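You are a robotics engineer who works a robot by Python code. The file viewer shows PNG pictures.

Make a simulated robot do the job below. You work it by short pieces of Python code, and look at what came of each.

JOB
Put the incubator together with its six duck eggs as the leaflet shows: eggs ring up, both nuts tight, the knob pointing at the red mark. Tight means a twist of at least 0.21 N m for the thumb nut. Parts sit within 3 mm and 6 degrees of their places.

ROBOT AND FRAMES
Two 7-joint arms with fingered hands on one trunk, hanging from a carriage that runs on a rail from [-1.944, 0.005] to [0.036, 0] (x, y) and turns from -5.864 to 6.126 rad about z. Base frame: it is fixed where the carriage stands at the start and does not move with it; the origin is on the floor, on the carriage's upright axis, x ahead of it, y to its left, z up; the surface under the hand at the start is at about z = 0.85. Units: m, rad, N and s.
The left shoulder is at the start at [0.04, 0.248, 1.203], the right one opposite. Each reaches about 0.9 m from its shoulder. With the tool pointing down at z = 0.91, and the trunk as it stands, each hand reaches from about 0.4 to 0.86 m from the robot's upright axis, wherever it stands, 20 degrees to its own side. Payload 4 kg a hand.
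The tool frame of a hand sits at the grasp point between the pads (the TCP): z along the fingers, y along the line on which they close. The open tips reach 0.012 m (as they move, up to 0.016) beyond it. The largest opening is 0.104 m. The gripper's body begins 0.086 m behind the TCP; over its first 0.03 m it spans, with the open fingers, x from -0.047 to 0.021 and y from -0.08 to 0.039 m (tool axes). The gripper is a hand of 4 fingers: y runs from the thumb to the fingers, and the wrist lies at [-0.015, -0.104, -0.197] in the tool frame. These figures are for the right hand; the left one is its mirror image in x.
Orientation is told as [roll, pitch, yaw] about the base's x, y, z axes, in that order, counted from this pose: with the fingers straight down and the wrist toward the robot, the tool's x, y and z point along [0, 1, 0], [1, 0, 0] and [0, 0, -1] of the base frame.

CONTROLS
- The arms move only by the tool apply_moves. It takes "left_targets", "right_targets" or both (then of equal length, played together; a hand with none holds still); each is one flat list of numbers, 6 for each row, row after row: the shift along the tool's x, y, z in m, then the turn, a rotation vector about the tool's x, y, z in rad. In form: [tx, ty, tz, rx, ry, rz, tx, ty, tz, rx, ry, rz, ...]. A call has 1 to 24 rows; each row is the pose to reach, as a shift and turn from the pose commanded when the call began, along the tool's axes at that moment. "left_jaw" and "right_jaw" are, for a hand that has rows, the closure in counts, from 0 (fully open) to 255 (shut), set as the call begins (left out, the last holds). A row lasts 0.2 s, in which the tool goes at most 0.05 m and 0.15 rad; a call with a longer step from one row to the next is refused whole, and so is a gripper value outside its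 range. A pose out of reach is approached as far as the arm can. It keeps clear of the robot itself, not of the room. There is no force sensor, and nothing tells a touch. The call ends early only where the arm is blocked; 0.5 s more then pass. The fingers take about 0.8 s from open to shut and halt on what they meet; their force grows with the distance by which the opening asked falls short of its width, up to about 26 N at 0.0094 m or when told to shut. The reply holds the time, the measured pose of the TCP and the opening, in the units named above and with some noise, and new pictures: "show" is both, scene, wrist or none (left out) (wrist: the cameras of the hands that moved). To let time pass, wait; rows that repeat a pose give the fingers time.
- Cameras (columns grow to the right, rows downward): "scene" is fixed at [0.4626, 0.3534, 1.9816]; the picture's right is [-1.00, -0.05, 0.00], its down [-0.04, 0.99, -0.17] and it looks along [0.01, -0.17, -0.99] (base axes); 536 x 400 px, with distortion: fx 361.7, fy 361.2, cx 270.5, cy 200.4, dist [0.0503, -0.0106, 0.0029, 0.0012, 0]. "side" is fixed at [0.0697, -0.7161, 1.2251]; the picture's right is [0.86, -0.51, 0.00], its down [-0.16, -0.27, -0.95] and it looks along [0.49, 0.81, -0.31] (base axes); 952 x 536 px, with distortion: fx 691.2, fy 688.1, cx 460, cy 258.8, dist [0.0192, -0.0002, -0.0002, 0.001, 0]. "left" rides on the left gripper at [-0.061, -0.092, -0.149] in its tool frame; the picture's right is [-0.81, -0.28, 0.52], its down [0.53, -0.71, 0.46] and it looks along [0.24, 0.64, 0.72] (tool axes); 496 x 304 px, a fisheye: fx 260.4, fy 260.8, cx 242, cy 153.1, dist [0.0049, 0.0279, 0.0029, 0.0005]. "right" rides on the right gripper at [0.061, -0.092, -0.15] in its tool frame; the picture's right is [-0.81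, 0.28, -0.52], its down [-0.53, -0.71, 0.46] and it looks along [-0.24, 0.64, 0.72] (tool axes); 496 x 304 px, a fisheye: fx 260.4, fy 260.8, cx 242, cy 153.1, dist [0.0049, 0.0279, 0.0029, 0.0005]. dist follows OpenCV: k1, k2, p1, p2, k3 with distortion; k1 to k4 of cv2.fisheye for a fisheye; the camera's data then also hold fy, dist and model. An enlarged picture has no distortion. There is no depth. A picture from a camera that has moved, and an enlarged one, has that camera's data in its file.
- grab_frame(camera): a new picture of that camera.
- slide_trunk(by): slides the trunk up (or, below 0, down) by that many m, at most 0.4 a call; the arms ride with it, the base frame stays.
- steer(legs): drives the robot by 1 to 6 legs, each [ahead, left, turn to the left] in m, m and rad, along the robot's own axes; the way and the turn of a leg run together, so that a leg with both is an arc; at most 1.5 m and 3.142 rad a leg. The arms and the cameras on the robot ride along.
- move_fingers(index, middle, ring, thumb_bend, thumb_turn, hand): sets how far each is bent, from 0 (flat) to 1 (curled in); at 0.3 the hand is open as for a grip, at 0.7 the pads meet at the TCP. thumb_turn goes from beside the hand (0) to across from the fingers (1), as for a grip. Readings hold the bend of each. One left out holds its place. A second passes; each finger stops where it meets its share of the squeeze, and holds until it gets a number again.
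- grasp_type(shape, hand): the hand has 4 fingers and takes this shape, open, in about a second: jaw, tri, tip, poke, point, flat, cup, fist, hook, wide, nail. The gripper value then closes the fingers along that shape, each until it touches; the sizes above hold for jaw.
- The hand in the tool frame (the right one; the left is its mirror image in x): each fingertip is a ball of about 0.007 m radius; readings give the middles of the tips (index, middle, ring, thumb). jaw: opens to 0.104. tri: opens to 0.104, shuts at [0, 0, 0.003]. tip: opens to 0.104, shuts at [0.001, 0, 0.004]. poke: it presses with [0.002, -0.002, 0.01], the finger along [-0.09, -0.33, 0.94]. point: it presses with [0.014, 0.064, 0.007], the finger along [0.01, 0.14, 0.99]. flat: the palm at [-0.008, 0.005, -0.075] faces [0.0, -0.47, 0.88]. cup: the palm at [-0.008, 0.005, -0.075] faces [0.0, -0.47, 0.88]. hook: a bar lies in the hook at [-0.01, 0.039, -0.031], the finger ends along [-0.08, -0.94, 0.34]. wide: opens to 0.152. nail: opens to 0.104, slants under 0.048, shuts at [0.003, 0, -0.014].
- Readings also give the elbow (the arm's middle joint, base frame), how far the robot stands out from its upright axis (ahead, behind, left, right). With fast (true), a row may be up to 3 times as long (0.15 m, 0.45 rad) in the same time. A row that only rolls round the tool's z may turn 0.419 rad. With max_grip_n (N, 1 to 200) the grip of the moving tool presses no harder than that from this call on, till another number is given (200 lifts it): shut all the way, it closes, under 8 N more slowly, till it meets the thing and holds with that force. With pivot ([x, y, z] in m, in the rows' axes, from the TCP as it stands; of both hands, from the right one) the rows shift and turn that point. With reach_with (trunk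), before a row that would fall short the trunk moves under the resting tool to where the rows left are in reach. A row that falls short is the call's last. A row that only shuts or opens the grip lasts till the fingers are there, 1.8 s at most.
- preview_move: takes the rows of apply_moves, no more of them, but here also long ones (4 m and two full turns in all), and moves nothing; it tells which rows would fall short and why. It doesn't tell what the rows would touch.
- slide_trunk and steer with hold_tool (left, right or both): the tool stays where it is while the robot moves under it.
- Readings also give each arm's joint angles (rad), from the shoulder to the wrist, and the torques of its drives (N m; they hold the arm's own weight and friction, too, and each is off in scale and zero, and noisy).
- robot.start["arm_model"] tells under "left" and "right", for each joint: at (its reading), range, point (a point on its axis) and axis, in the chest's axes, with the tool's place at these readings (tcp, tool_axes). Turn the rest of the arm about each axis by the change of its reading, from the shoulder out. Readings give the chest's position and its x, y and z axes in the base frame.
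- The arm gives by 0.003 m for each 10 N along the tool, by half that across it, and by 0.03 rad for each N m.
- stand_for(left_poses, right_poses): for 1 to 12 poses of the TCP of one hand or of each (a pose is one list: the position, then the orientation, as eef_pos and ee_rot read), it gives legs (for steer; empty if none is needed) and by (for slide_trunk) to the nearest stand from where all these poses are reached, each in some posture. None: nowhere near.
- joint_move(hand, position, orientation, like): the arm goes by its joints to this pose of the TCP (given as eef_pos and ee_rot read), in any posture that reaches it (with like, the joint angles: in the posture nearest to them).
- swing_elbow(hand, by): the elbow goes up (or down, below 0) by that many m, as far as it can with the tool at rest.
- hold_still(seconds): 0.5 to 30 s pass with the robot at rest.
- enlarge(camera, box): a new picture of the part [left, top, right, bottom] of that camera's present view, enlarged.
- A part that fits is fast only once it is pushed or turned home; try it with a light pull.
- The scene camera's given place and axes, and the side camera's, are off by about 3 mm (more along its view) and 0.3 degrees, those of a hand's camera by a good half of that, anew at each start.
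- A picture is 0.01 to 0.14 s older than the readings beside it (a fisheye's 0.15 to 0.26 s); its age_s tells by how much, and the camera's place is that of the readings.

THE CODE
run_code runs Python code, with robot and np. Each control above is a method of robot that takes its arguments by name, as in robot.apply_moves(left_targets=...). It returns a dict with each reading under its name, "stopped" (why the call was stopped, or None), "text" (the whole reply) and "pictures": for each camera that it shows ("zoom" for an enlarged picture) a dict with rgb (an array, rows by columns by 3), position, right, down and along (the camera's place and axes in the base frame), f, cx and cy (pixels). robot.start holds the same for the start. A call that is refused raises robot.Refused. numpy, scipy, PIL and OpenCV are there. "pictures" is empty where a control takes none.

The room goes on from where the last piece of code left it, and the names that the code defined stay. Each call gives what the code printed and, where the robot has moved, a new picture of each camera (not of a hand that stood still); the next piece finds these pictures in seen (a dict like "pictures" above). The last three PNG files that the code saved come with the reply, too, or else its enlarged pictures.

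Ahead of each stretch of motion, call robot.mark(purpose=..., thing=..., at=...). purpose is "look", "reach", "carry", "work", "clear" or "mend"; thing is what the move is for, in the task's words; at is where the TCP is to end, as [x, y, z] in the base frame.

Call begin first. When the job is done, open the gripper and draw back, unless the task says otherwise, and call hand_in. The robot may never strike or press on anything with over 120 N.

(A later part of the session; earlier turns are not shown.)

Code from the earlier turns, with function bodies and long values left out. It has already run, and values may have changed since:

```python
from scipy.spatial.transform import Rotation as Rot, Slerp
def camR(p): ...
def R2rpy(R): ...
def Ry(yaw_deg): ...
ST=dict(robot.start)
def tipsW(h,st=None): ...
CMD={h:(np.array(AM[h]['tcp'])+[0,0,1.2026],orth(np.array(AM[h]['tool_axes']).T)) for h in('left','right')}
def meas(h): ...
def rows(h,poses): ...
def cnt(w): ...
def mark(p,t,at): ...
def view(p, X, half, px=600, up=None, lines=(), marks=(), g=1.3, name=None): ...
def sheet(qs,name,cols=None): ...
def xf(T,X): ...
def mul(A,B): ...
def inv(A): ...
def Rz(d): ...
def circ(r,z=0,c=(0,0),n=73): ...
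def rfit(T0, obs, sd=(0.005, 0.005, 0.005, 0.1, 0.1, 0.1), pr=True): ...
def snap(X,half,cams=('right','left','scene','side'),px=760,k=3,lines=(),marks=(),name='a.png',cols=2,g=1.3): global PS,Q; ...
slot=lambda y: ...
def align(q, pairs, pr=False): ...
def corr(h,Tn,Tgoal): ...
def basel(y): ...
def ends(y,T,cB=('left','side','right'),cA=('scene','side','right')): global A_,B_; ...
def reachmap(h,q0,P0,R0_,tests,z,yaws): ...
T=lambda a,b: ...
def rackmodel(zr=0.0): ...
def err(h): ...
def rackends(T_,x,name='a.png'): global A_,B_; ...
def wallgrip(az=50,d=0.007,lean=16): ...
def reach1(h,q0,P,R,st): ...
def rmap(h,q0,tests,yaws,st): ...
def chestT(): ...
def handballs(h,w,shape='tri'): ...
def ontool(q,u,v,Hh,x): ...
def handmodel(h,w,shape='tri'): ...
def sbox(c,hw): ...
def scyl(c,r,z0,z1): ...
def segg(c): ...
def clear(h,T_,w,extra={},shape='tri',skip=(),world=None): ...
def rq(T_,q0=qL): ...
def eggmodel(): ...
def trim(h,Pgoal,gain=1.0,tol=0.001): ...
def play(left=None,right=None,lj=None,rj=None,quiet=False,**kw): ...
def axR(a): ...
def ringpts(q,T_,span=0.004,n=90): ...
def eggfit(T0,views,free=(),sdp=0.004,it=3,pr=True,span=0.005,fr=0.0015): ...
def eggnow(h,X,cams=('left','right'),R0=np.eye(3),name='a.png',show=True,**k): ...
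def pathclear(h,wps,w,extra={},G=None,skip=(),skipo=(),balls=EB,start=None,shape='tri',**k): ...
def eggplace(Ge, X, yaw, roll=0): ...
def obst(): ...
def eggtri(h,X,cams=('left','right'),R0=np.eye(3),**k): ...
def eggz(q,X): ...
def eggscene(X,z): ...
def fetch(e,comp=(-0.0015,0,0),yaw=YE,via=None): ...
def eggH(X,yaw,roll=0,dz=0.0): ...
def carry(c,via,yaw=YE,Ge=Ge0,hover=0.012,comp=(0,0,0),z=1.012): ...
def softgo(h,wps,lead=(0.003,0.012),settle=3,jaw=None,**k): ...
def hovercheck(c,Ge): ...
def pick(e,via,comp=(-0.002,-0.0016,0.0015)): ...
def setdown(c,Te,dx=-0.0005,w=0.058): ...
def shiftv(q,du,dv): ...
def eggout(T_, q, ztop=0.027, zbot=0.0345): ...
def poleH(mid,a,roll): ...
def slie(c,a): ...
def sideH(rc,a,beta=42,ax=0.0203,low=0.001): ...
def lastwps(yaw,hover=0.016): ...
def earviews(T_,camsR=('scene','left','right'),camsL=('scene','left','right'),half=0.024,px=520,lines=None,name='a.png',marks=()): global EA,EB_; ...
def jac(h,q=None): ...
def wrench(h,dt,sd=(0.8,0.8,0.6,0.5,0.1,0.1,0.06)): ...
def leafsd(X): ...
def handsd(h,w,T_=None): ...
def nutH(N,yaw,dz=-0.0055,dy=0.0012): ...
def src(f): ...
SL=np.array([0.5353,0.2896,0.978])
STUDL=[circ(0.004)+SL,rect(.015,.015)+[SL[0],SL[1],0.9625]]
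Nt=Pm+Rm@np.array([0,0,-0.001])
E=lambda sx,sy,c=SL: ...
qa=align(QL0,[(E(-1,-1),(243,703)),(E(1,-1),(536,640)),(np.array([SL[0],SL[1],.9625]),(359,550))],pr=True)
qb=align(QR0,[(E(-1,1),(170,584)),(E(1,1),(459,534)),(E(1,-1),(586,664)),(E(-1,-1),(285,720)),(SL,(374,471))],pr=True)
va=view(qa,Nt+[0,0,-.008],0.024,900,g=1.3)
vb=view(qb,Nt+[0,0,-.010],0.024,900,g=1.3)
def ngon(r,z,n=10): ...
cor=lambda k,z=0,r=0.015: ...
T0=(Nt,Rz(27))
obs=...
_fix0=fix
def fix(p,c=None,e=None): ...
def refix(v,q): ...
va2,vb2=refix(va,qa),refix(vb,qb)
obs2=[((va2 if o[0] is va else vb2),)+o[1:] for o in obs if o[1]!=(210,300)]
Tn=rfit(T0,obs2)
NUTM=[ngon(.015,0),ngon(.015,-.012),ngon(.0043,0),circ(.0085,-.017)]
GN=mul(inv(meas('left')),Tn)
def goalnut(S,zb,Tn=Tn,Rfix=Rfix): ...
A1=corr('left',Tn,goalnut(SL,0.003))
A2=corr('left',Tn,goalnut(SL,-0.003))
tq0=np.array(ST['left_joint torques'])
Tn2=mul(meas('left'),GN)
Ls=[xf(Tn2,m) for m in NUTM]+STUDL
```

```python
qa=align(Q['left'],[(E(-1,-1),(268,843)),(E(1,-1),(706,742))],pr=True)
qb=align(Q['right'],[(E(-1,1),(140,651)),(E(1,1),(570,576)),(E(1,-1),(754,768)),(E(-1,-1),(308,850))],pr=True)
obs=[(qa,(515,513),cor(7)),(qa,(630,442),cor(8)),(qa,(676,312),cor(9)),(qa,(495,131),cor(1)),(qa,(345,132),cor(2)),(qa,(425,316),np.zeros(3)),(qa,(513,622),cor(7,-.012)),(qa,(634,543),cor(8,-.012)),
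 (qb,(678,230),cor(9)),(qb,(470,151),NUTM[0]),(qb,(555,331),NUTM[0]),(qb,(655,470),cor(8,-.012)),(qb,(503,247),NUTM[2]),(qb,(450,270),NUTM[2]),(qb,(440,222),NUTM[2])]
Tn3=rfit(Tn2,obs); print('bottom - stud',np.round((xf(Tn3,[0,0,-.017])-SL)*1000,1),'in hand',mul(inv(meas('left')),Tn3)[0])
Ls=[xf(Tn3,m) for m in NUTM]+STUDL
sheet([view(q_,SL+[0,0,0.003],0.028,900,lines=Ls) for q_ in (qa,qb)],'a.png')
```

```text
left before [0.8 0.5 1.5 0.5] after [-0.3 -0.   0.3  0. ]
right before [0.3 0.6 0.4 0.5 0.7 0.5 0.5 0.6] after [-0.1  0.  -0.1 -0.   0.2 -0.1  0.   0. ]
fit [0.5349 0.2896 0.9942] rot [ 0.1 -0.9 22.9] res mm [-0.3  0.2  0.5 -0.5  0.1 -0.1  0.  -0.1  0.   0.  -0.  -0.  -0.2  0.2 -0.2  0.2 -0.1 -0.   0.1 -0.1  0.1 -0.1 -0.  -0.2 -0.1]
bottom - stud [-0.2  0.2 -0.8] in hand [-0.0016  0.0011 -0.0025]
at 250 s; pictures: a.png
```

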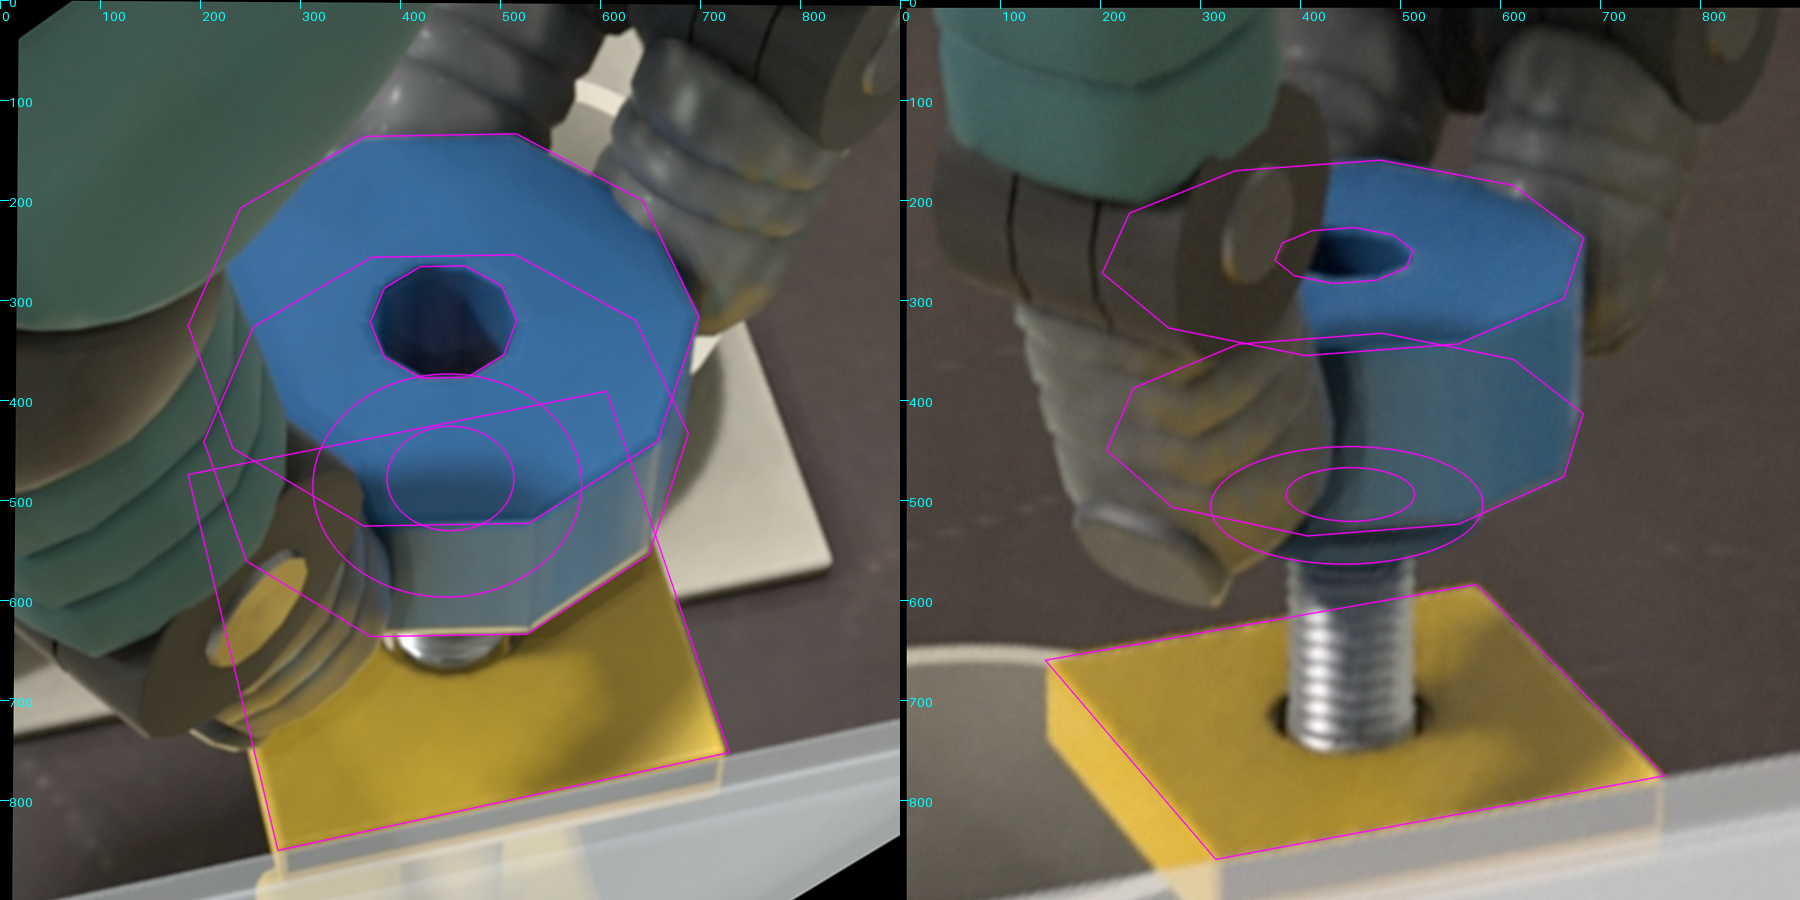

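```python
tq1=np.array(ST['left_joint torques'])
P,R=CMD['left']
play(left=[(P+[0,0,-.002],R),(P+[0,0,-.004],R),(P+[0,0,-.005],R),(P+[0,0,-.005],R)])
wrench('left',np.array(ST['left_joint torques'])-tq1)
Ls=[xf((Tn3[0]+[0,0,-.005],Tn3[1]),m) for m in NUTM]+STUDL
def nutsnap(S=SL,Ls=(),cams=('left','right'),dz=0.003):
    return snap(S+[0,0,dz],0.028,cams=cams,k=6,px=900,lines=Ls)
nutsnap(SL,Ls);
```

```text
left t 251.0 P [0.5337 0.2891 0.9878] rpy [-0.2 -1.2 44.8] err mm [-0.  -1.2  0.8] deg [ 0.21  0.04 -0.2 ] w 0.02 q [1.374, 1.073, -1.414, 2.155, 0.833, -1.77, 1.775]
   tips [[-0.0087, 0.0177, 0.0034], [0.0087, 0.0164, 0.0038], [0.0249, -0.004, -0.0661], [-0.0008, -0.0186, 0.0027]] bend [0.61, 0.63, 1.0, 0.62, 1.0] tq [12.46, 0.98, 7.77, 0.13, -0.68, -0.09, 0.0]
force on hand [ 0.5 -0.7 -0.5] moment at TCP [ 0.12  0.04 -0.  ] +- [1.95 1.88 1.35 0.39 0.4  0.27]
at 251 s; pictures: scene, left, side, a.png
```

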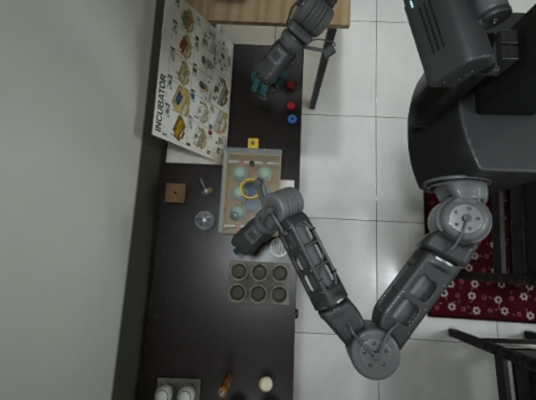

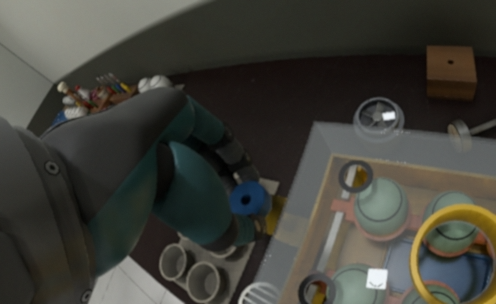

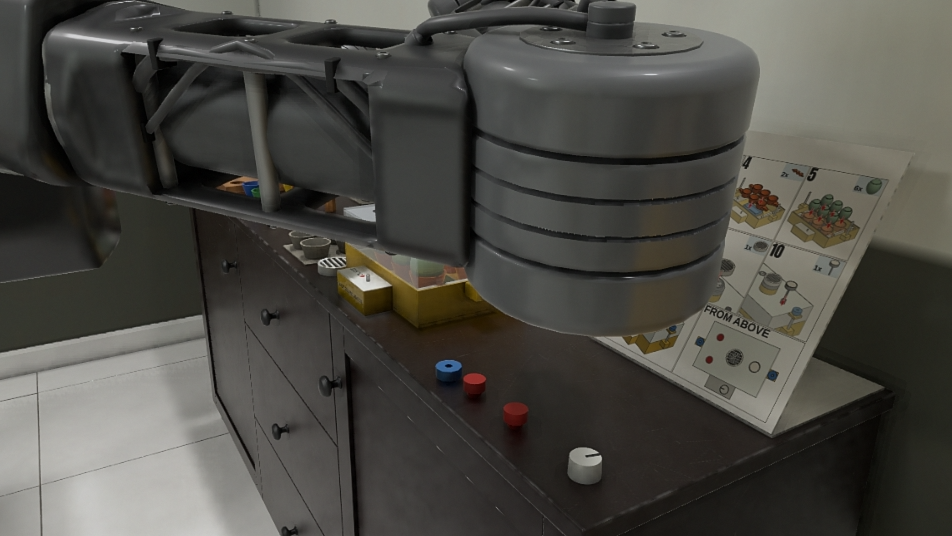

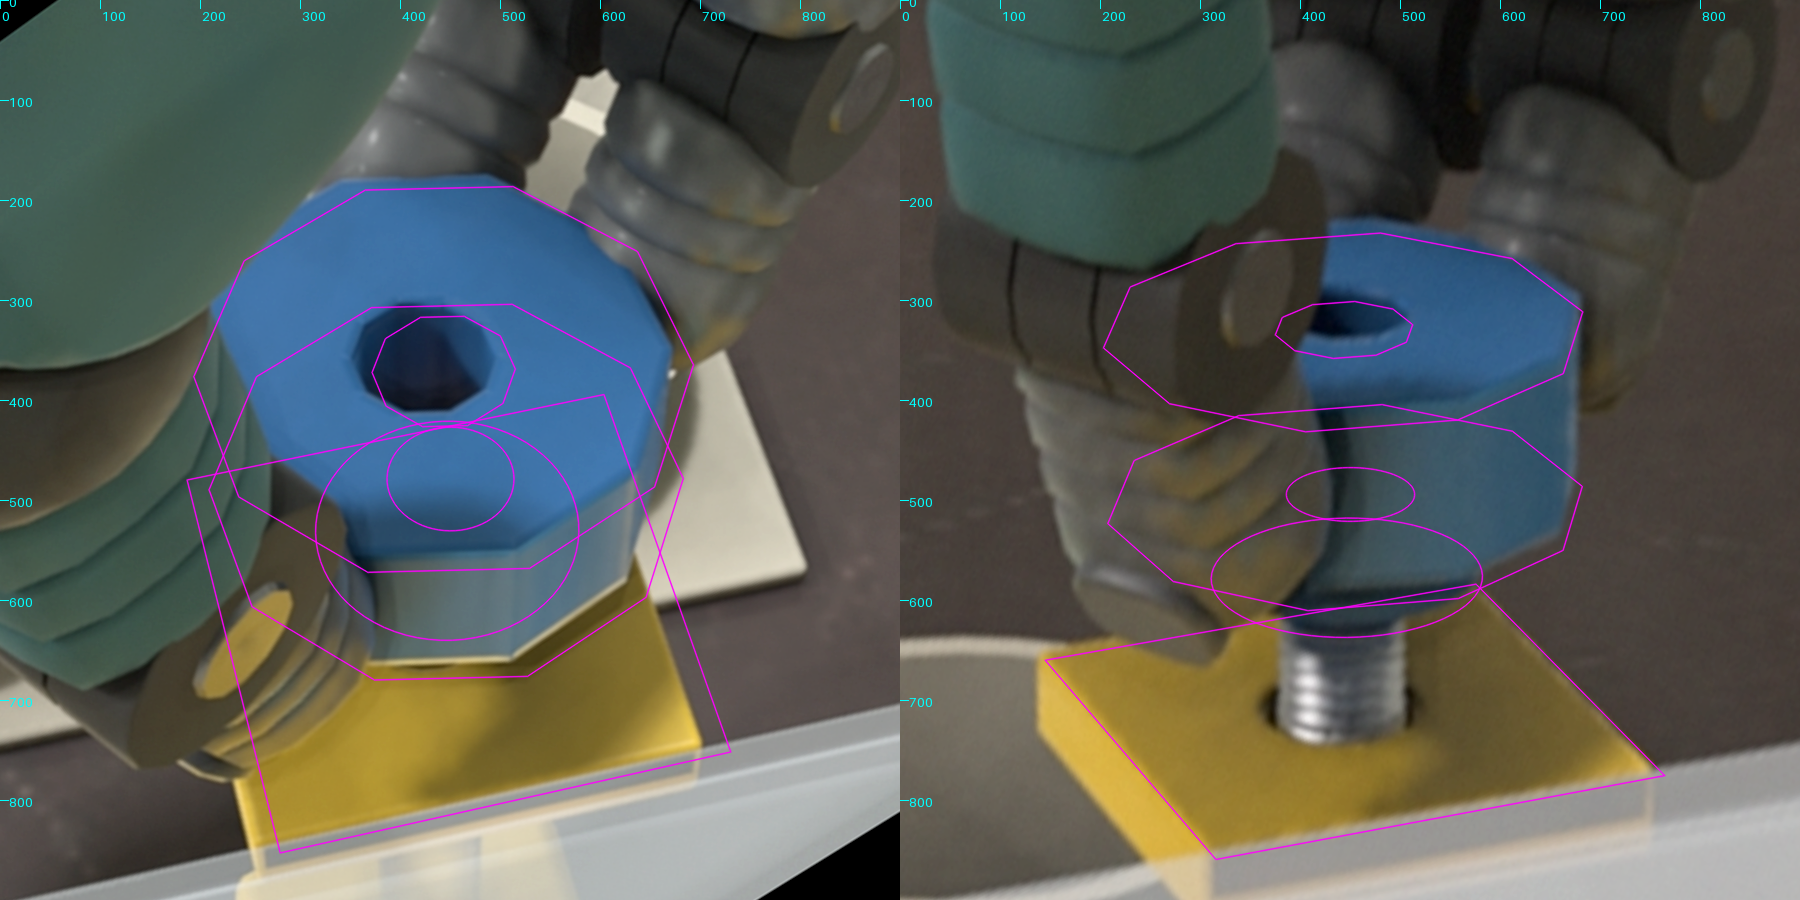

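```python
P,R=CMD['left']
play(left=[(P+[0,0,-.0025],R),(P+[0,0,-.005],R),(P+[0,0,-.007],R),(P+[0,0,-.007],R)])
wrench('left',np.array(ST['left_joint torques'])-tq1)
Ls=[xf((Tn3[0]+[0,0,-.012],Tn3[1]),m) for m in NUTM]+STUDL
nutsnap(SL,Ls);
```

```text
left t 252.1 P [0.5336 0.2906 0.982 ] rpy [-0.4 -1.1 44.8] err mm [-0.1  0.3  2. ] deg [ 0.05 -0.04 -0.2 ] w 0.02 q [1.374, 1.073, -1.438, 2.152, 0.82, -1.751, 1.785]
   tips [[-0.0097, 0.0171, 0.0041], [0.0088, 0.015, 0.0041], [0.0249, -0.004, -0.0661], [-0.0013, -0.0196, 0.0034]] bend [0.62, 0.64, 1.0, 0.61, 1.0] tq [10.76, 1.66, 6.25, -0.66, -0.75, 0.09, 0.0]
force on hand [-1.1 -2.3  4.4] moment at TCP [0.2  0.3  0.16] +- [1.95 1.88 1.35 0.39 0.4  0.27]
at 252 s; pictures: scene, left, side, a.png
```

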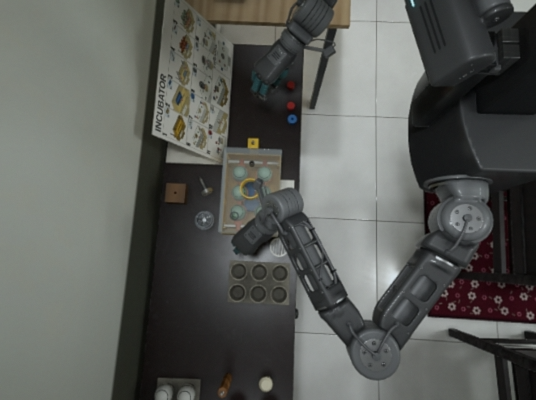

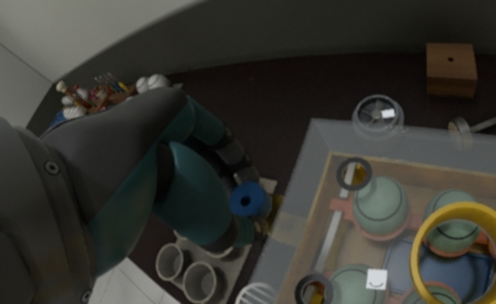

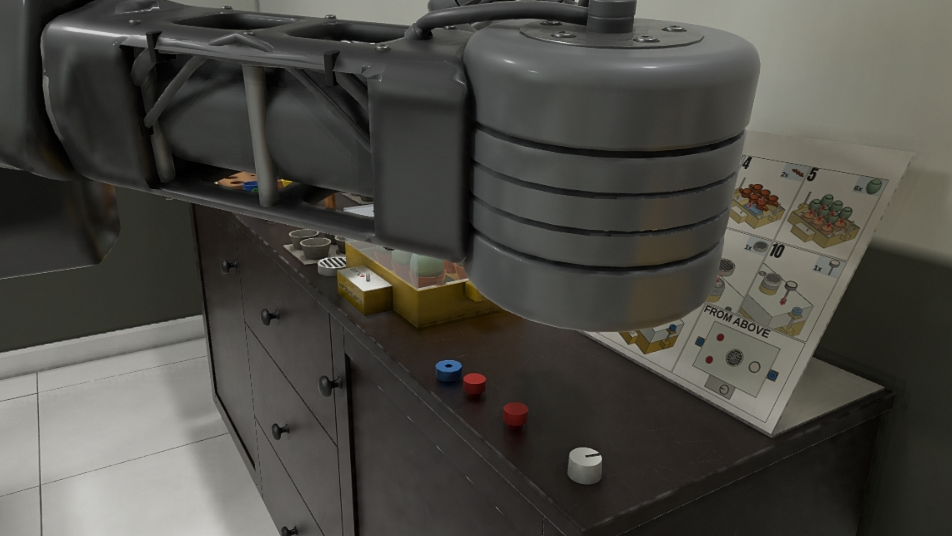

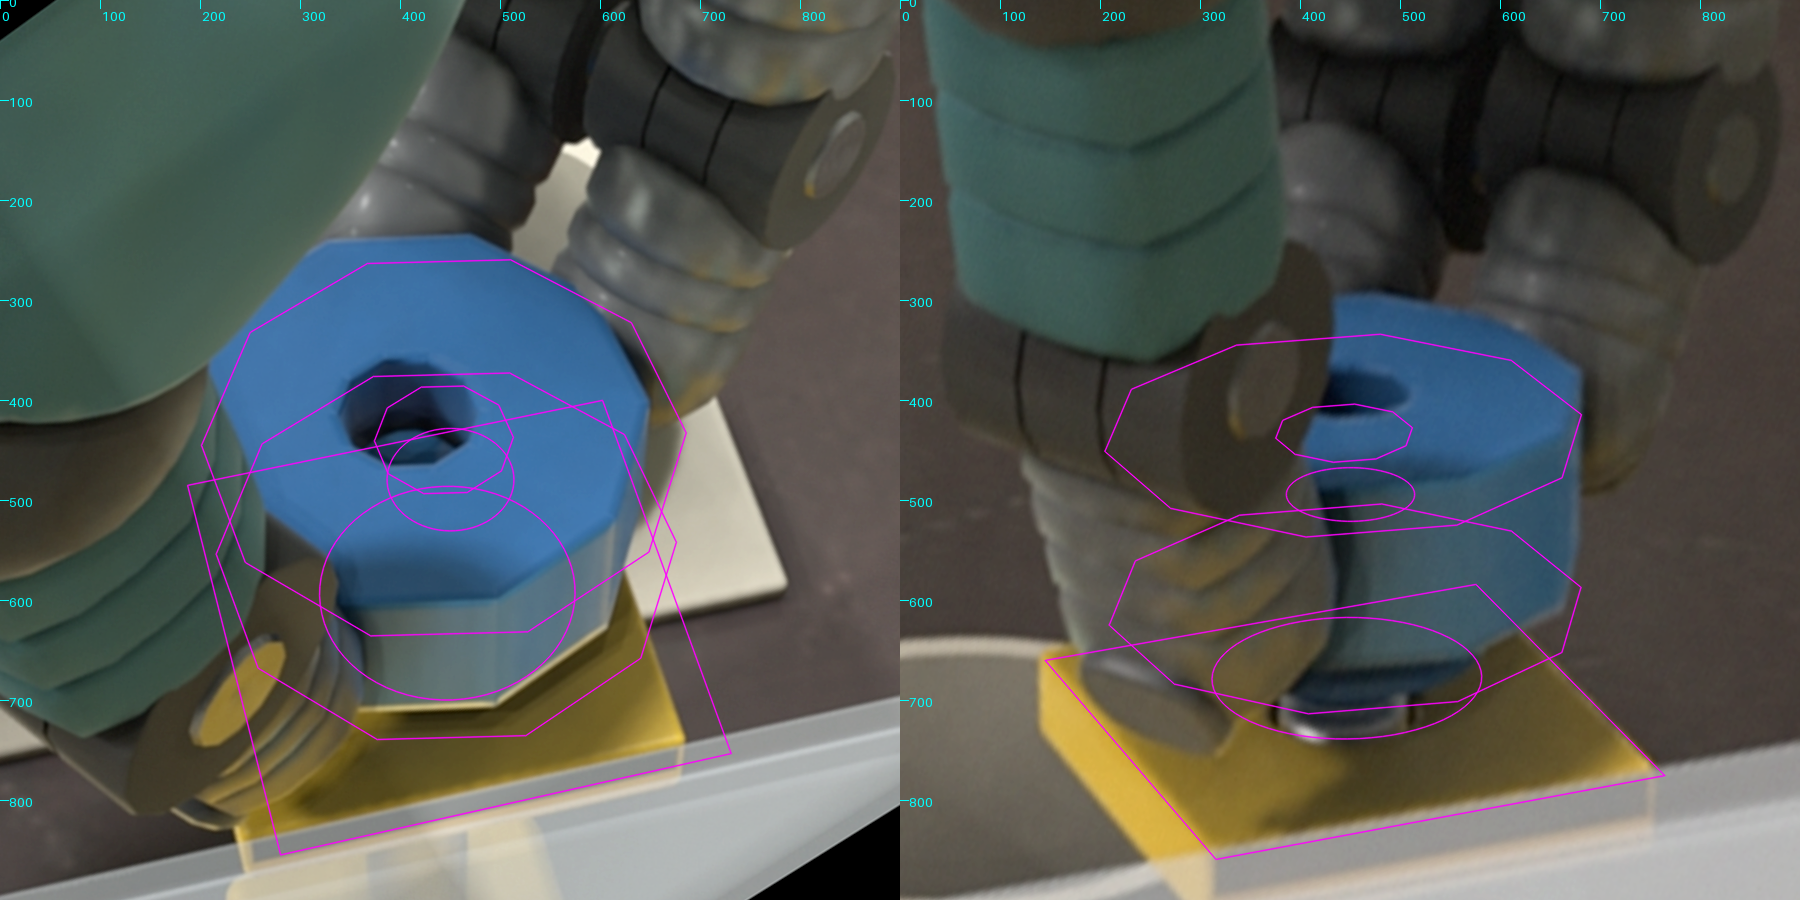

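```python
def arc(h,C,deg,dz=0,step=0.146,ease=True):
    P,R=CMD[h]; a=np.radians(abs(deg)); N=1
    def prof(N):
        u=np.ones(N)
        if ease and N>=4: u[0]=.55;u[-1]=.5
        return u
    while prof(N).sum()*step<a: N+=1
    s=np.cumsum(prof(N)); s/=s[-1]; C=np.array([C[0],C[1],0])
    return [(C+Rz(deg*t)@(P-C)+[0,0,dz*t],Rz(deg*t)@R) for t in s]
pa=arc('left',SL,-180,-0.0003)
print(len(pa),robot.preview_move(left_targets=rows('left',pa[:24]))['text'])
print(min(clear('left',T_,0.02,skip=('studL',)) for T_ in pa))
mark('work','thumb nut',pa[-1][0])
play(left=pa+[pa[-1]])
Ls=[xf((Tn3[0]+[0,0,-.0097],Tn3[1]),m) for m in NUTM]+STUDL
nutsnap(SL,Ls);
```

```text
23 every row is in reach
left fingertips at the last pose, as now bent (base frame): [[0.519, 0.283, 0.976], [0.533, 0.272, 0.976], [0.559, 0.274, 1.046], [0.55, 0.304, 0.976]]
(5.4, 'lid')
left t 257.1 P [0.5377 0.2877 0.9806] rpy [  -0.5   -1.3 -134.9] err mm [ 0.8 -1.2  0.9] deg [-0.09  0.16  0.12] w 0.022 q [1.395, 0.887, -1.382, 1.356, 2.094, -1.799, -1.812]
   tips [[-0.0094, 0.0186, 0.0033], [0.0098, 0.017, 0.0037], [0.0249, -0.004, -0.0661], [-0.0003, -0.0174, 0.0029]] bend [0.61, 0.63, 1.0, 0.62, 1.0] tq [15.88, 1.17, 7.08, -0.21, 0.0, 0.45, -0.2]
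at 257 s; pictures: scene, left, side, a.png
```

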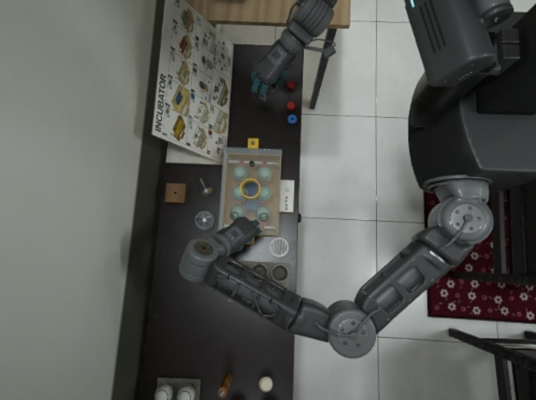

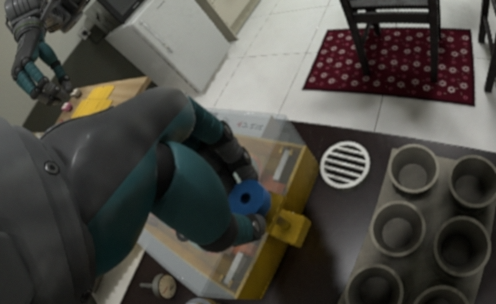

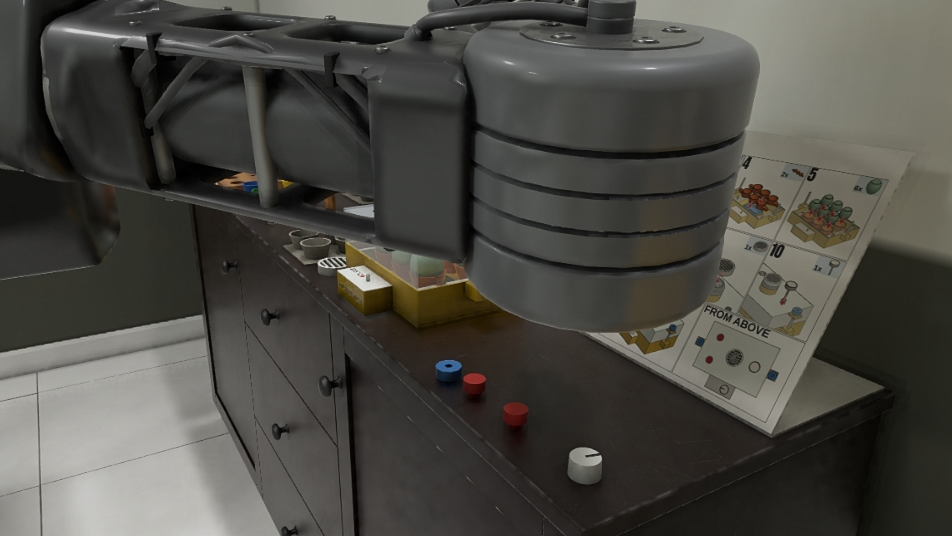

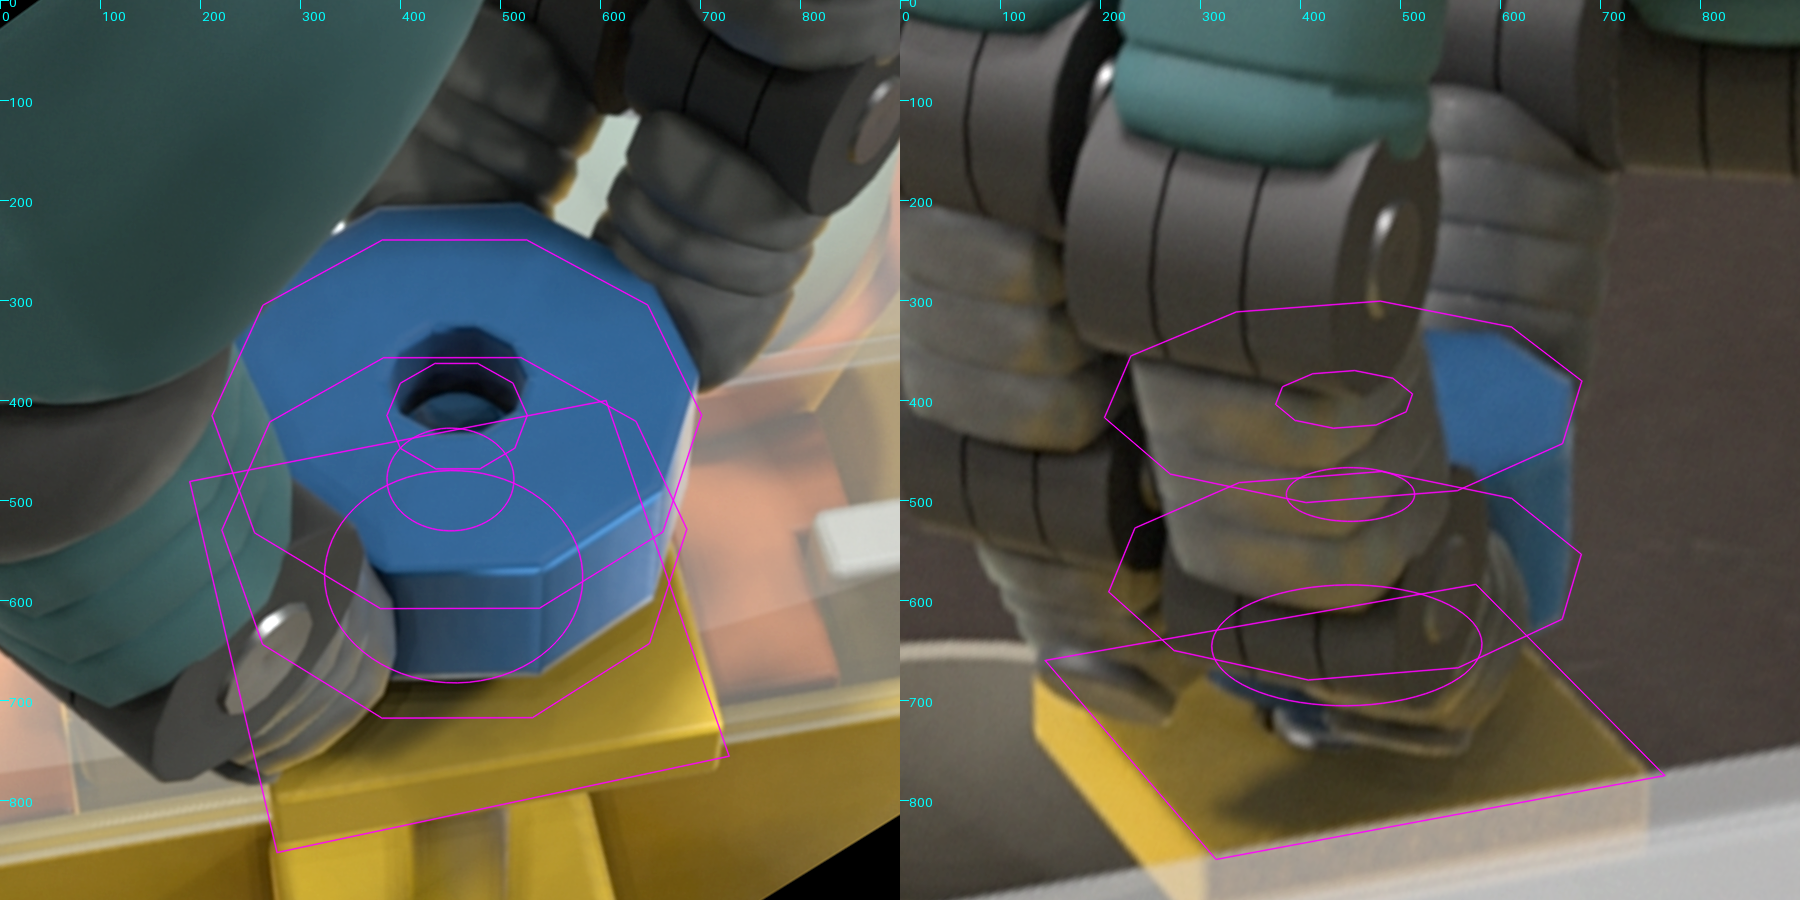

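```python
def yawof(R): return np.degrees(R2rpy(R)[2])
def roll(C,y0,y1,z0,z1,step):
    a=np.radians(abs(y1-y0)); N=1
    def prof(N):
        u=np.ones(N)
        if N>=4: u[0]=.55;u[-1]=.5
        return u
    while prof(N).sum()*step<a: N+=1
    s=np.cumsum(prof(N)); s/=s[-1]
    return [(np.array([C[0],C[1],z0+(z1-z0)*t]),Ry(y0+(y1-y0)*t)) for t in s]
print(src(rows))
back=[(np.array([SL[0],SL[1],0.9802]),Ry(-135))]+roll(SL,-135,100,0.9802,0.9802,0.29)
print(len(back))
try: print(robot.preview_move(left_targets=rows('left',back))['text'])
except Exception as e: print('ref',e)
print(min(clear('left',T_,0.046,skip=('studL',)) for T_ in back))
```

```text
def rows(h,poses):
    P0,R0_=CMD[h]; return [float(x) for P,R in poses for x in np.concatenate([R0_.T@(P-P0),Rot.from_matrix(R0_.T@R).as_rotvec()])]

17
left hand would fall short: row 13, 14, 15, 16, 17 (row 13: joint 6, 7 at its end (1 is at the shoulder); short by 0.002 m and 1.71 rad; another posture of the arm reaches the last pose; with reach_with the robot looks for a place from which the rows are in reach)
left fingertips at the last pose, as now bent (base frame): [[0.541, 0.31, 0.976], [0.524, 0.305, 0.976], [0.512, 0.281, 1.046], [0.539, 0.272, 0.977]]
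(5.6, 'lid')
at 257 s; pictures: scene, side
```

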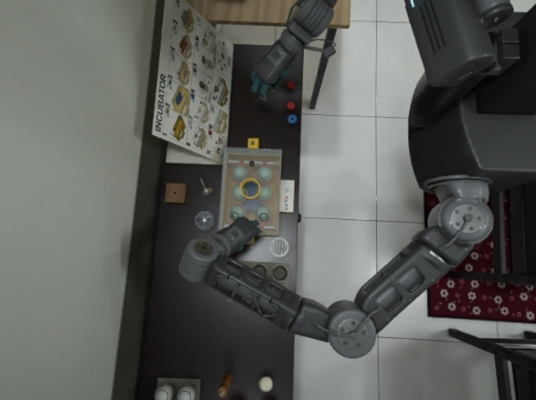

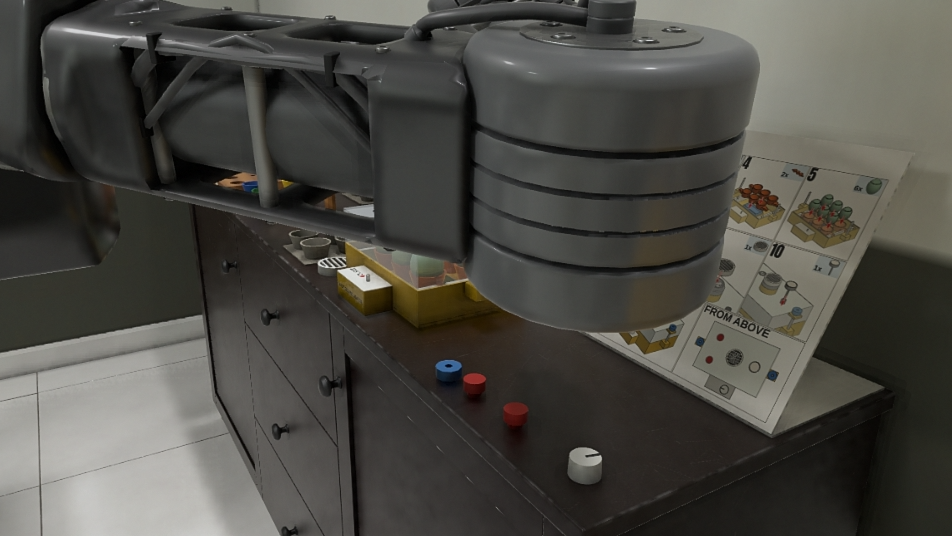

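```python
def rows(h,poses):
    P0,R0_=CMD[h]; out=[]; last=np.zeros(3)
    for P,R in poses:
        v=Rot.from_matrix(R0_.T@R).as_rotvec(); n=np.linalg.norm(v)
        if n>1e-6:
            alt=v/n*(n-2*np.pi)
            if np.linalg.norm(alt-last)<np.linalg.norm(v-last): v=alt
        last=v; out+=[float(x) for x in np.concatenate([R0_.T@(P-P0),v])]
    return out
for y1 in (100,110):
    back=[(np.array([SL[0],SL[1],0.9802]),Ry(-135))]+roll(SL,-135,y1,0.9802,0.9802,0.29)
    try: print(robot.preview_move(left_targets=rows('left',back))['text'])
    except Exception as e: print('ref',e)
print(np.round(np.array(rows('left',back)).reshape(-1,6),4))
print(robot.preview_move(left_targets=rows('left',roll(SL,-135,-165,0.9802,0.9802,0.1)))['text'])
```

```text
every row is in reach
left fingertips at the last pose, as now bent (base frame): [[0.541, 0.31, 0.976], [0.524, 0.305, 0.976], [0.512, 0.281, 1.046], [0.539, 0.272, 0.977]]
every row is in reach
left fingertips at the last pose, as now bent (base frame): [[0.538, 0.31, 0.976], [0.521, 0.302, 0.976], [0.513, 0.277, 1.046], [0.542, 0.273, 0.977]]
[[-0.0016  0.0006 -0.0005  0.019   0.0071  0.    ]
 [-0.0016  0.0006 -0.0005  0.0184  0.0086 -0.1563]
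 [-0.0016  0.0006 -0.0005  0.0171  0.0112 -0.4404]
 [-0.0016  0.0006 -0.0005  0.0156  0.0136 -0.7245]
 [-0.0016  0.0006 -0.0005  0.0137  0.016  -1.0086]
 [-0.0016  0.0006 -0.0005  0.0117  0.0183 -1.2927]
 [-0.0016  0.0006 -0.0005  0.0093  0.0205 -1.5768]
 [-0.0016  0.0006 -0.0005  0.0065  0.0226 -1.8609]
 [-0.0016  0.0006 -0.0005  0.0035  0.0245 -2.145 ]
 [-0.0016  0.0006 -0.0005 -0.      0.0262 -2.4292]
 [-0.0016  0.0006 -0.0005 -0.004   0.0278 -2.7133]
 [-0.0016  0.0006 -0.0005 -0.0086  0.0292 -2.9974]
 [-0.0016  0.0006 -0.0005 -0.0138  0.0303 -3.2814]
 [-0.0016  0.0006 -0.0005 -0.0199  0.0311 -3.5655]
 [-0.0016  0.0006 -0.0005 -0.0271  0.0314 -3.8496]
 [-0.0016  0.0006 -0.0005 -0.0359  0.0312 -4.1337]
 [-0.0016  0.0006 -0.0005 -0.041   0.0309 -4.2757]]
every row is in reach
left fingertips at the last pose, as now bent (base frame): [[0.515, 0.293, 0.976], [0.521, 0.276, 0.976], [0.546, 0.266, 1.046], [0.553, 0.294, 0.977]]
at 257 s; pictures: scene, side
```

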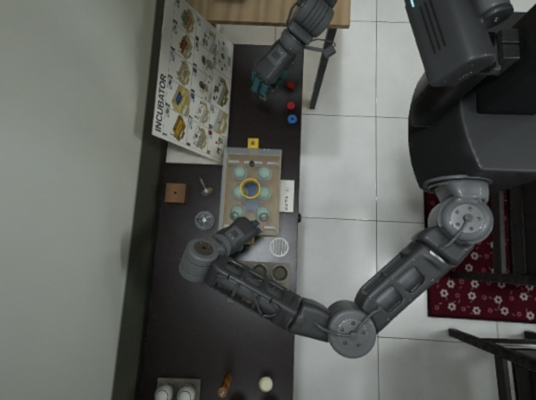

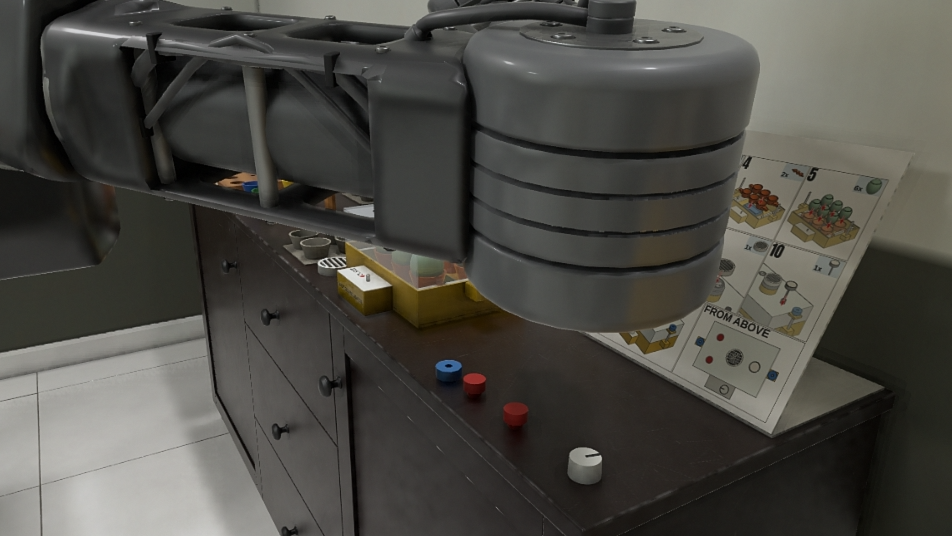

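```python
zt=0.9802
back=[CMD['left'],(np.array([SL[0],SL[1],zt]),Ry(-133))]+roll(SL,-133,102,zt,zt,0.29)
try:
    play(left=back+[back[-1]],lj=cnt(0.046))
except robot.Refused as e: print('refused',e)
tw=tipsW('left'); print(np.round((tw[[0,1,3]]-SL)*1000,1))
Ls=[xf((Tn3[0]+[0,0,-.0103],Tn3[1]),m) for m in NUTM]+STUDL
nutsnap(SL,Ls);
```

```text
left t 262.1 P [0.5368 0.2891 0.9802] rpy [ -0.2  -0.2 101.9] err mm [ 1.5 -0.5  0. ] deg [ 0.27 -0.18 -0.07] w 0.0464 q [1.705, 0.777, -1.808, 1.772, 1.379, -2.012, 2.719]
   tips [[-0.0089, 0.0301, 0.0035], [0.0096, 0.0302, 0.0039], [0.0253, -0.0077, -0.0554], [-0.001, -0.0301, 0.0026]] bend [0.52, 0.52, 0.95, 0.51, 1.0] tq [14.74, -0.86, 8.21, -0.8, -0.4, -0.34, -0.06]
[[  4.   30.8  -1.1]
 [-14.1  27.1  -1.6]
 [  8.7 -29.7  -0.5]]
at 262 s; pictures: scene, left, side, a.png
```

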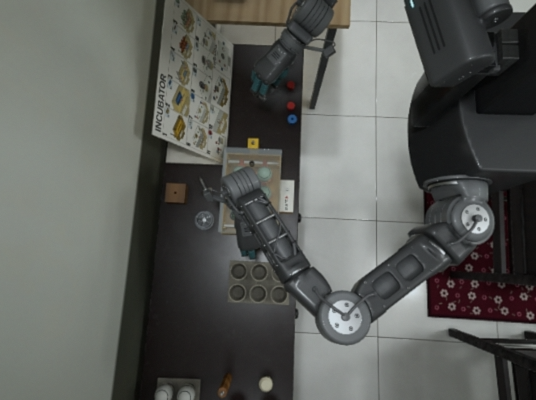

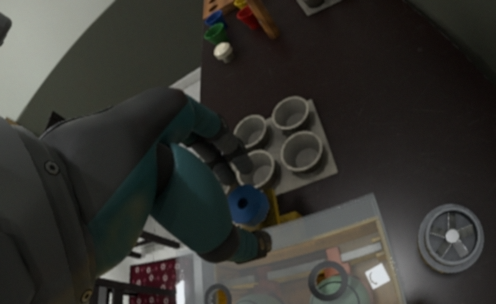

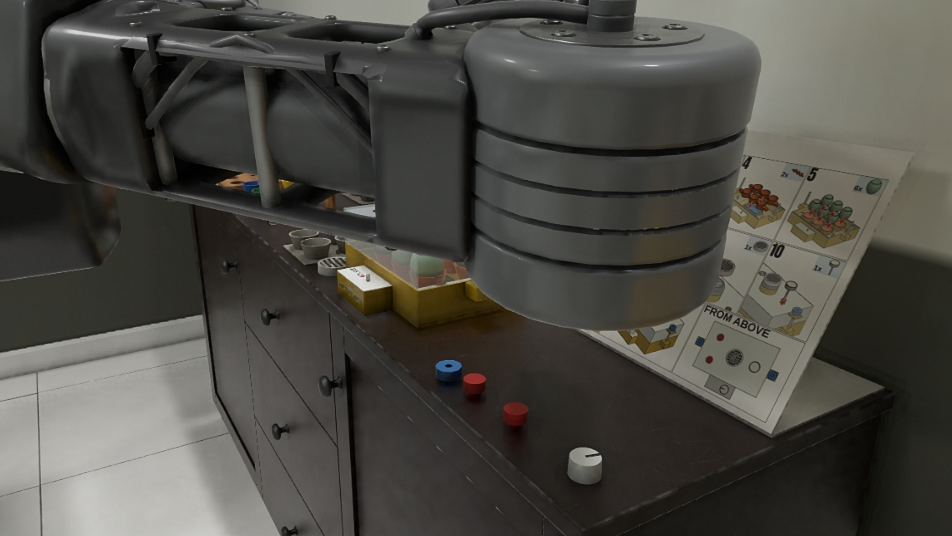

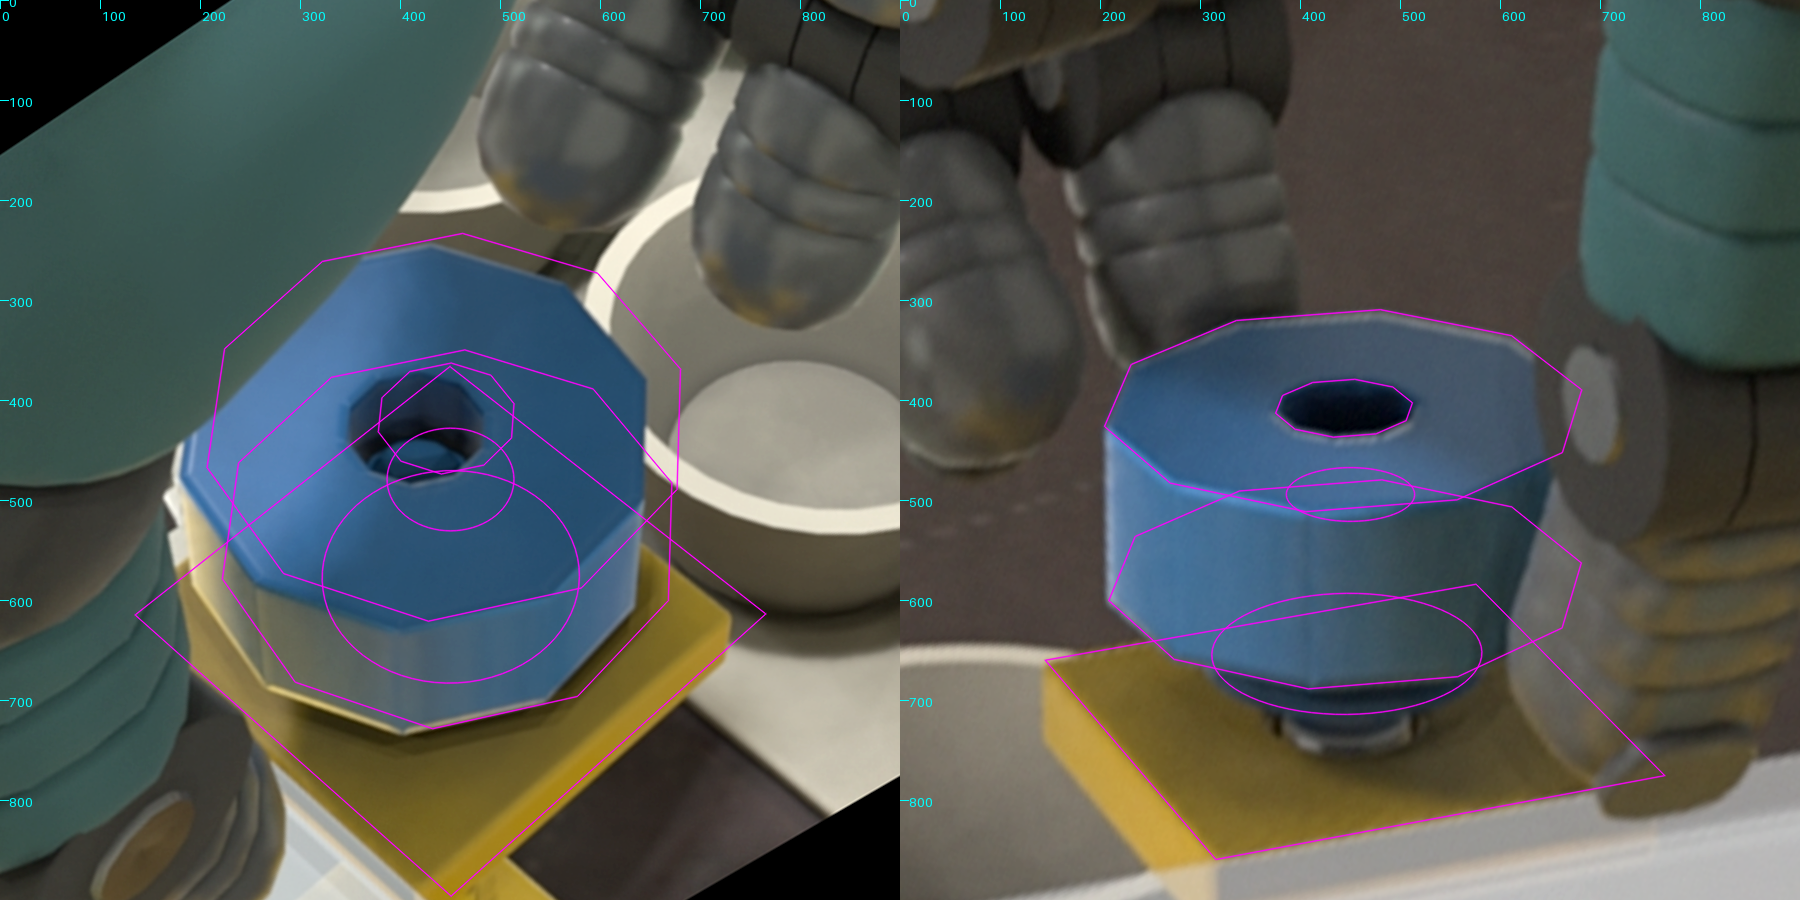

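```python
def stroke(h,C,y0,y1,force=8,step=0.201,dzper=0.00125/360):
    z=CMD[h][0][2]
    p=[CMD[h]]+roll(C,y0,y1,z,z-abs(y1-y0)*dzper,step)
    assert len(p)<=24,len(p)
    return play(**{h:p,('lj' if h=='left' else 'rj'):255},max_grip_n=force)
mark('work','thumb nut',[SL[0],SL[1],0.9793])
try: stroke('left',SL,102,-150)
except robot.Refused as e: print('refused',e)
TURN=180+252
Ls=[xf((Tn3[0]+[0,0,-.0097-TURN/360*.00125],Rz(180-TURN)@Tn3[1]),m) for m in NUTM]+STUDL
nutsnap(SL,Ls);
```

```text
left t 268.2 P [0.5346 0.2883 0.9794] rpy [   0.5    0.  -149.9] err mm [-0.7 -1.3  0.1] deg [-0.4  -0.23  0.11] w 0.0225 q [1.714, 0.826, -1.864, 1.344, 2.26, -1.754, -2.121]
   tips [[-0.0087, 0.0175, 0.0043], [0.0085, 0.0167, 0.0039], [0.0246, -0.0054, -0.065], [-0.0002, -0.0194, 0.0027]] bend [0.62, 0.63, 1.0, 0.6, 1.0] tq [16.7, -0.92, 6.98, -2.75, -0.33, -0.38, 0.05]
at 268 s; pictures: scene, left, side, a.png
```

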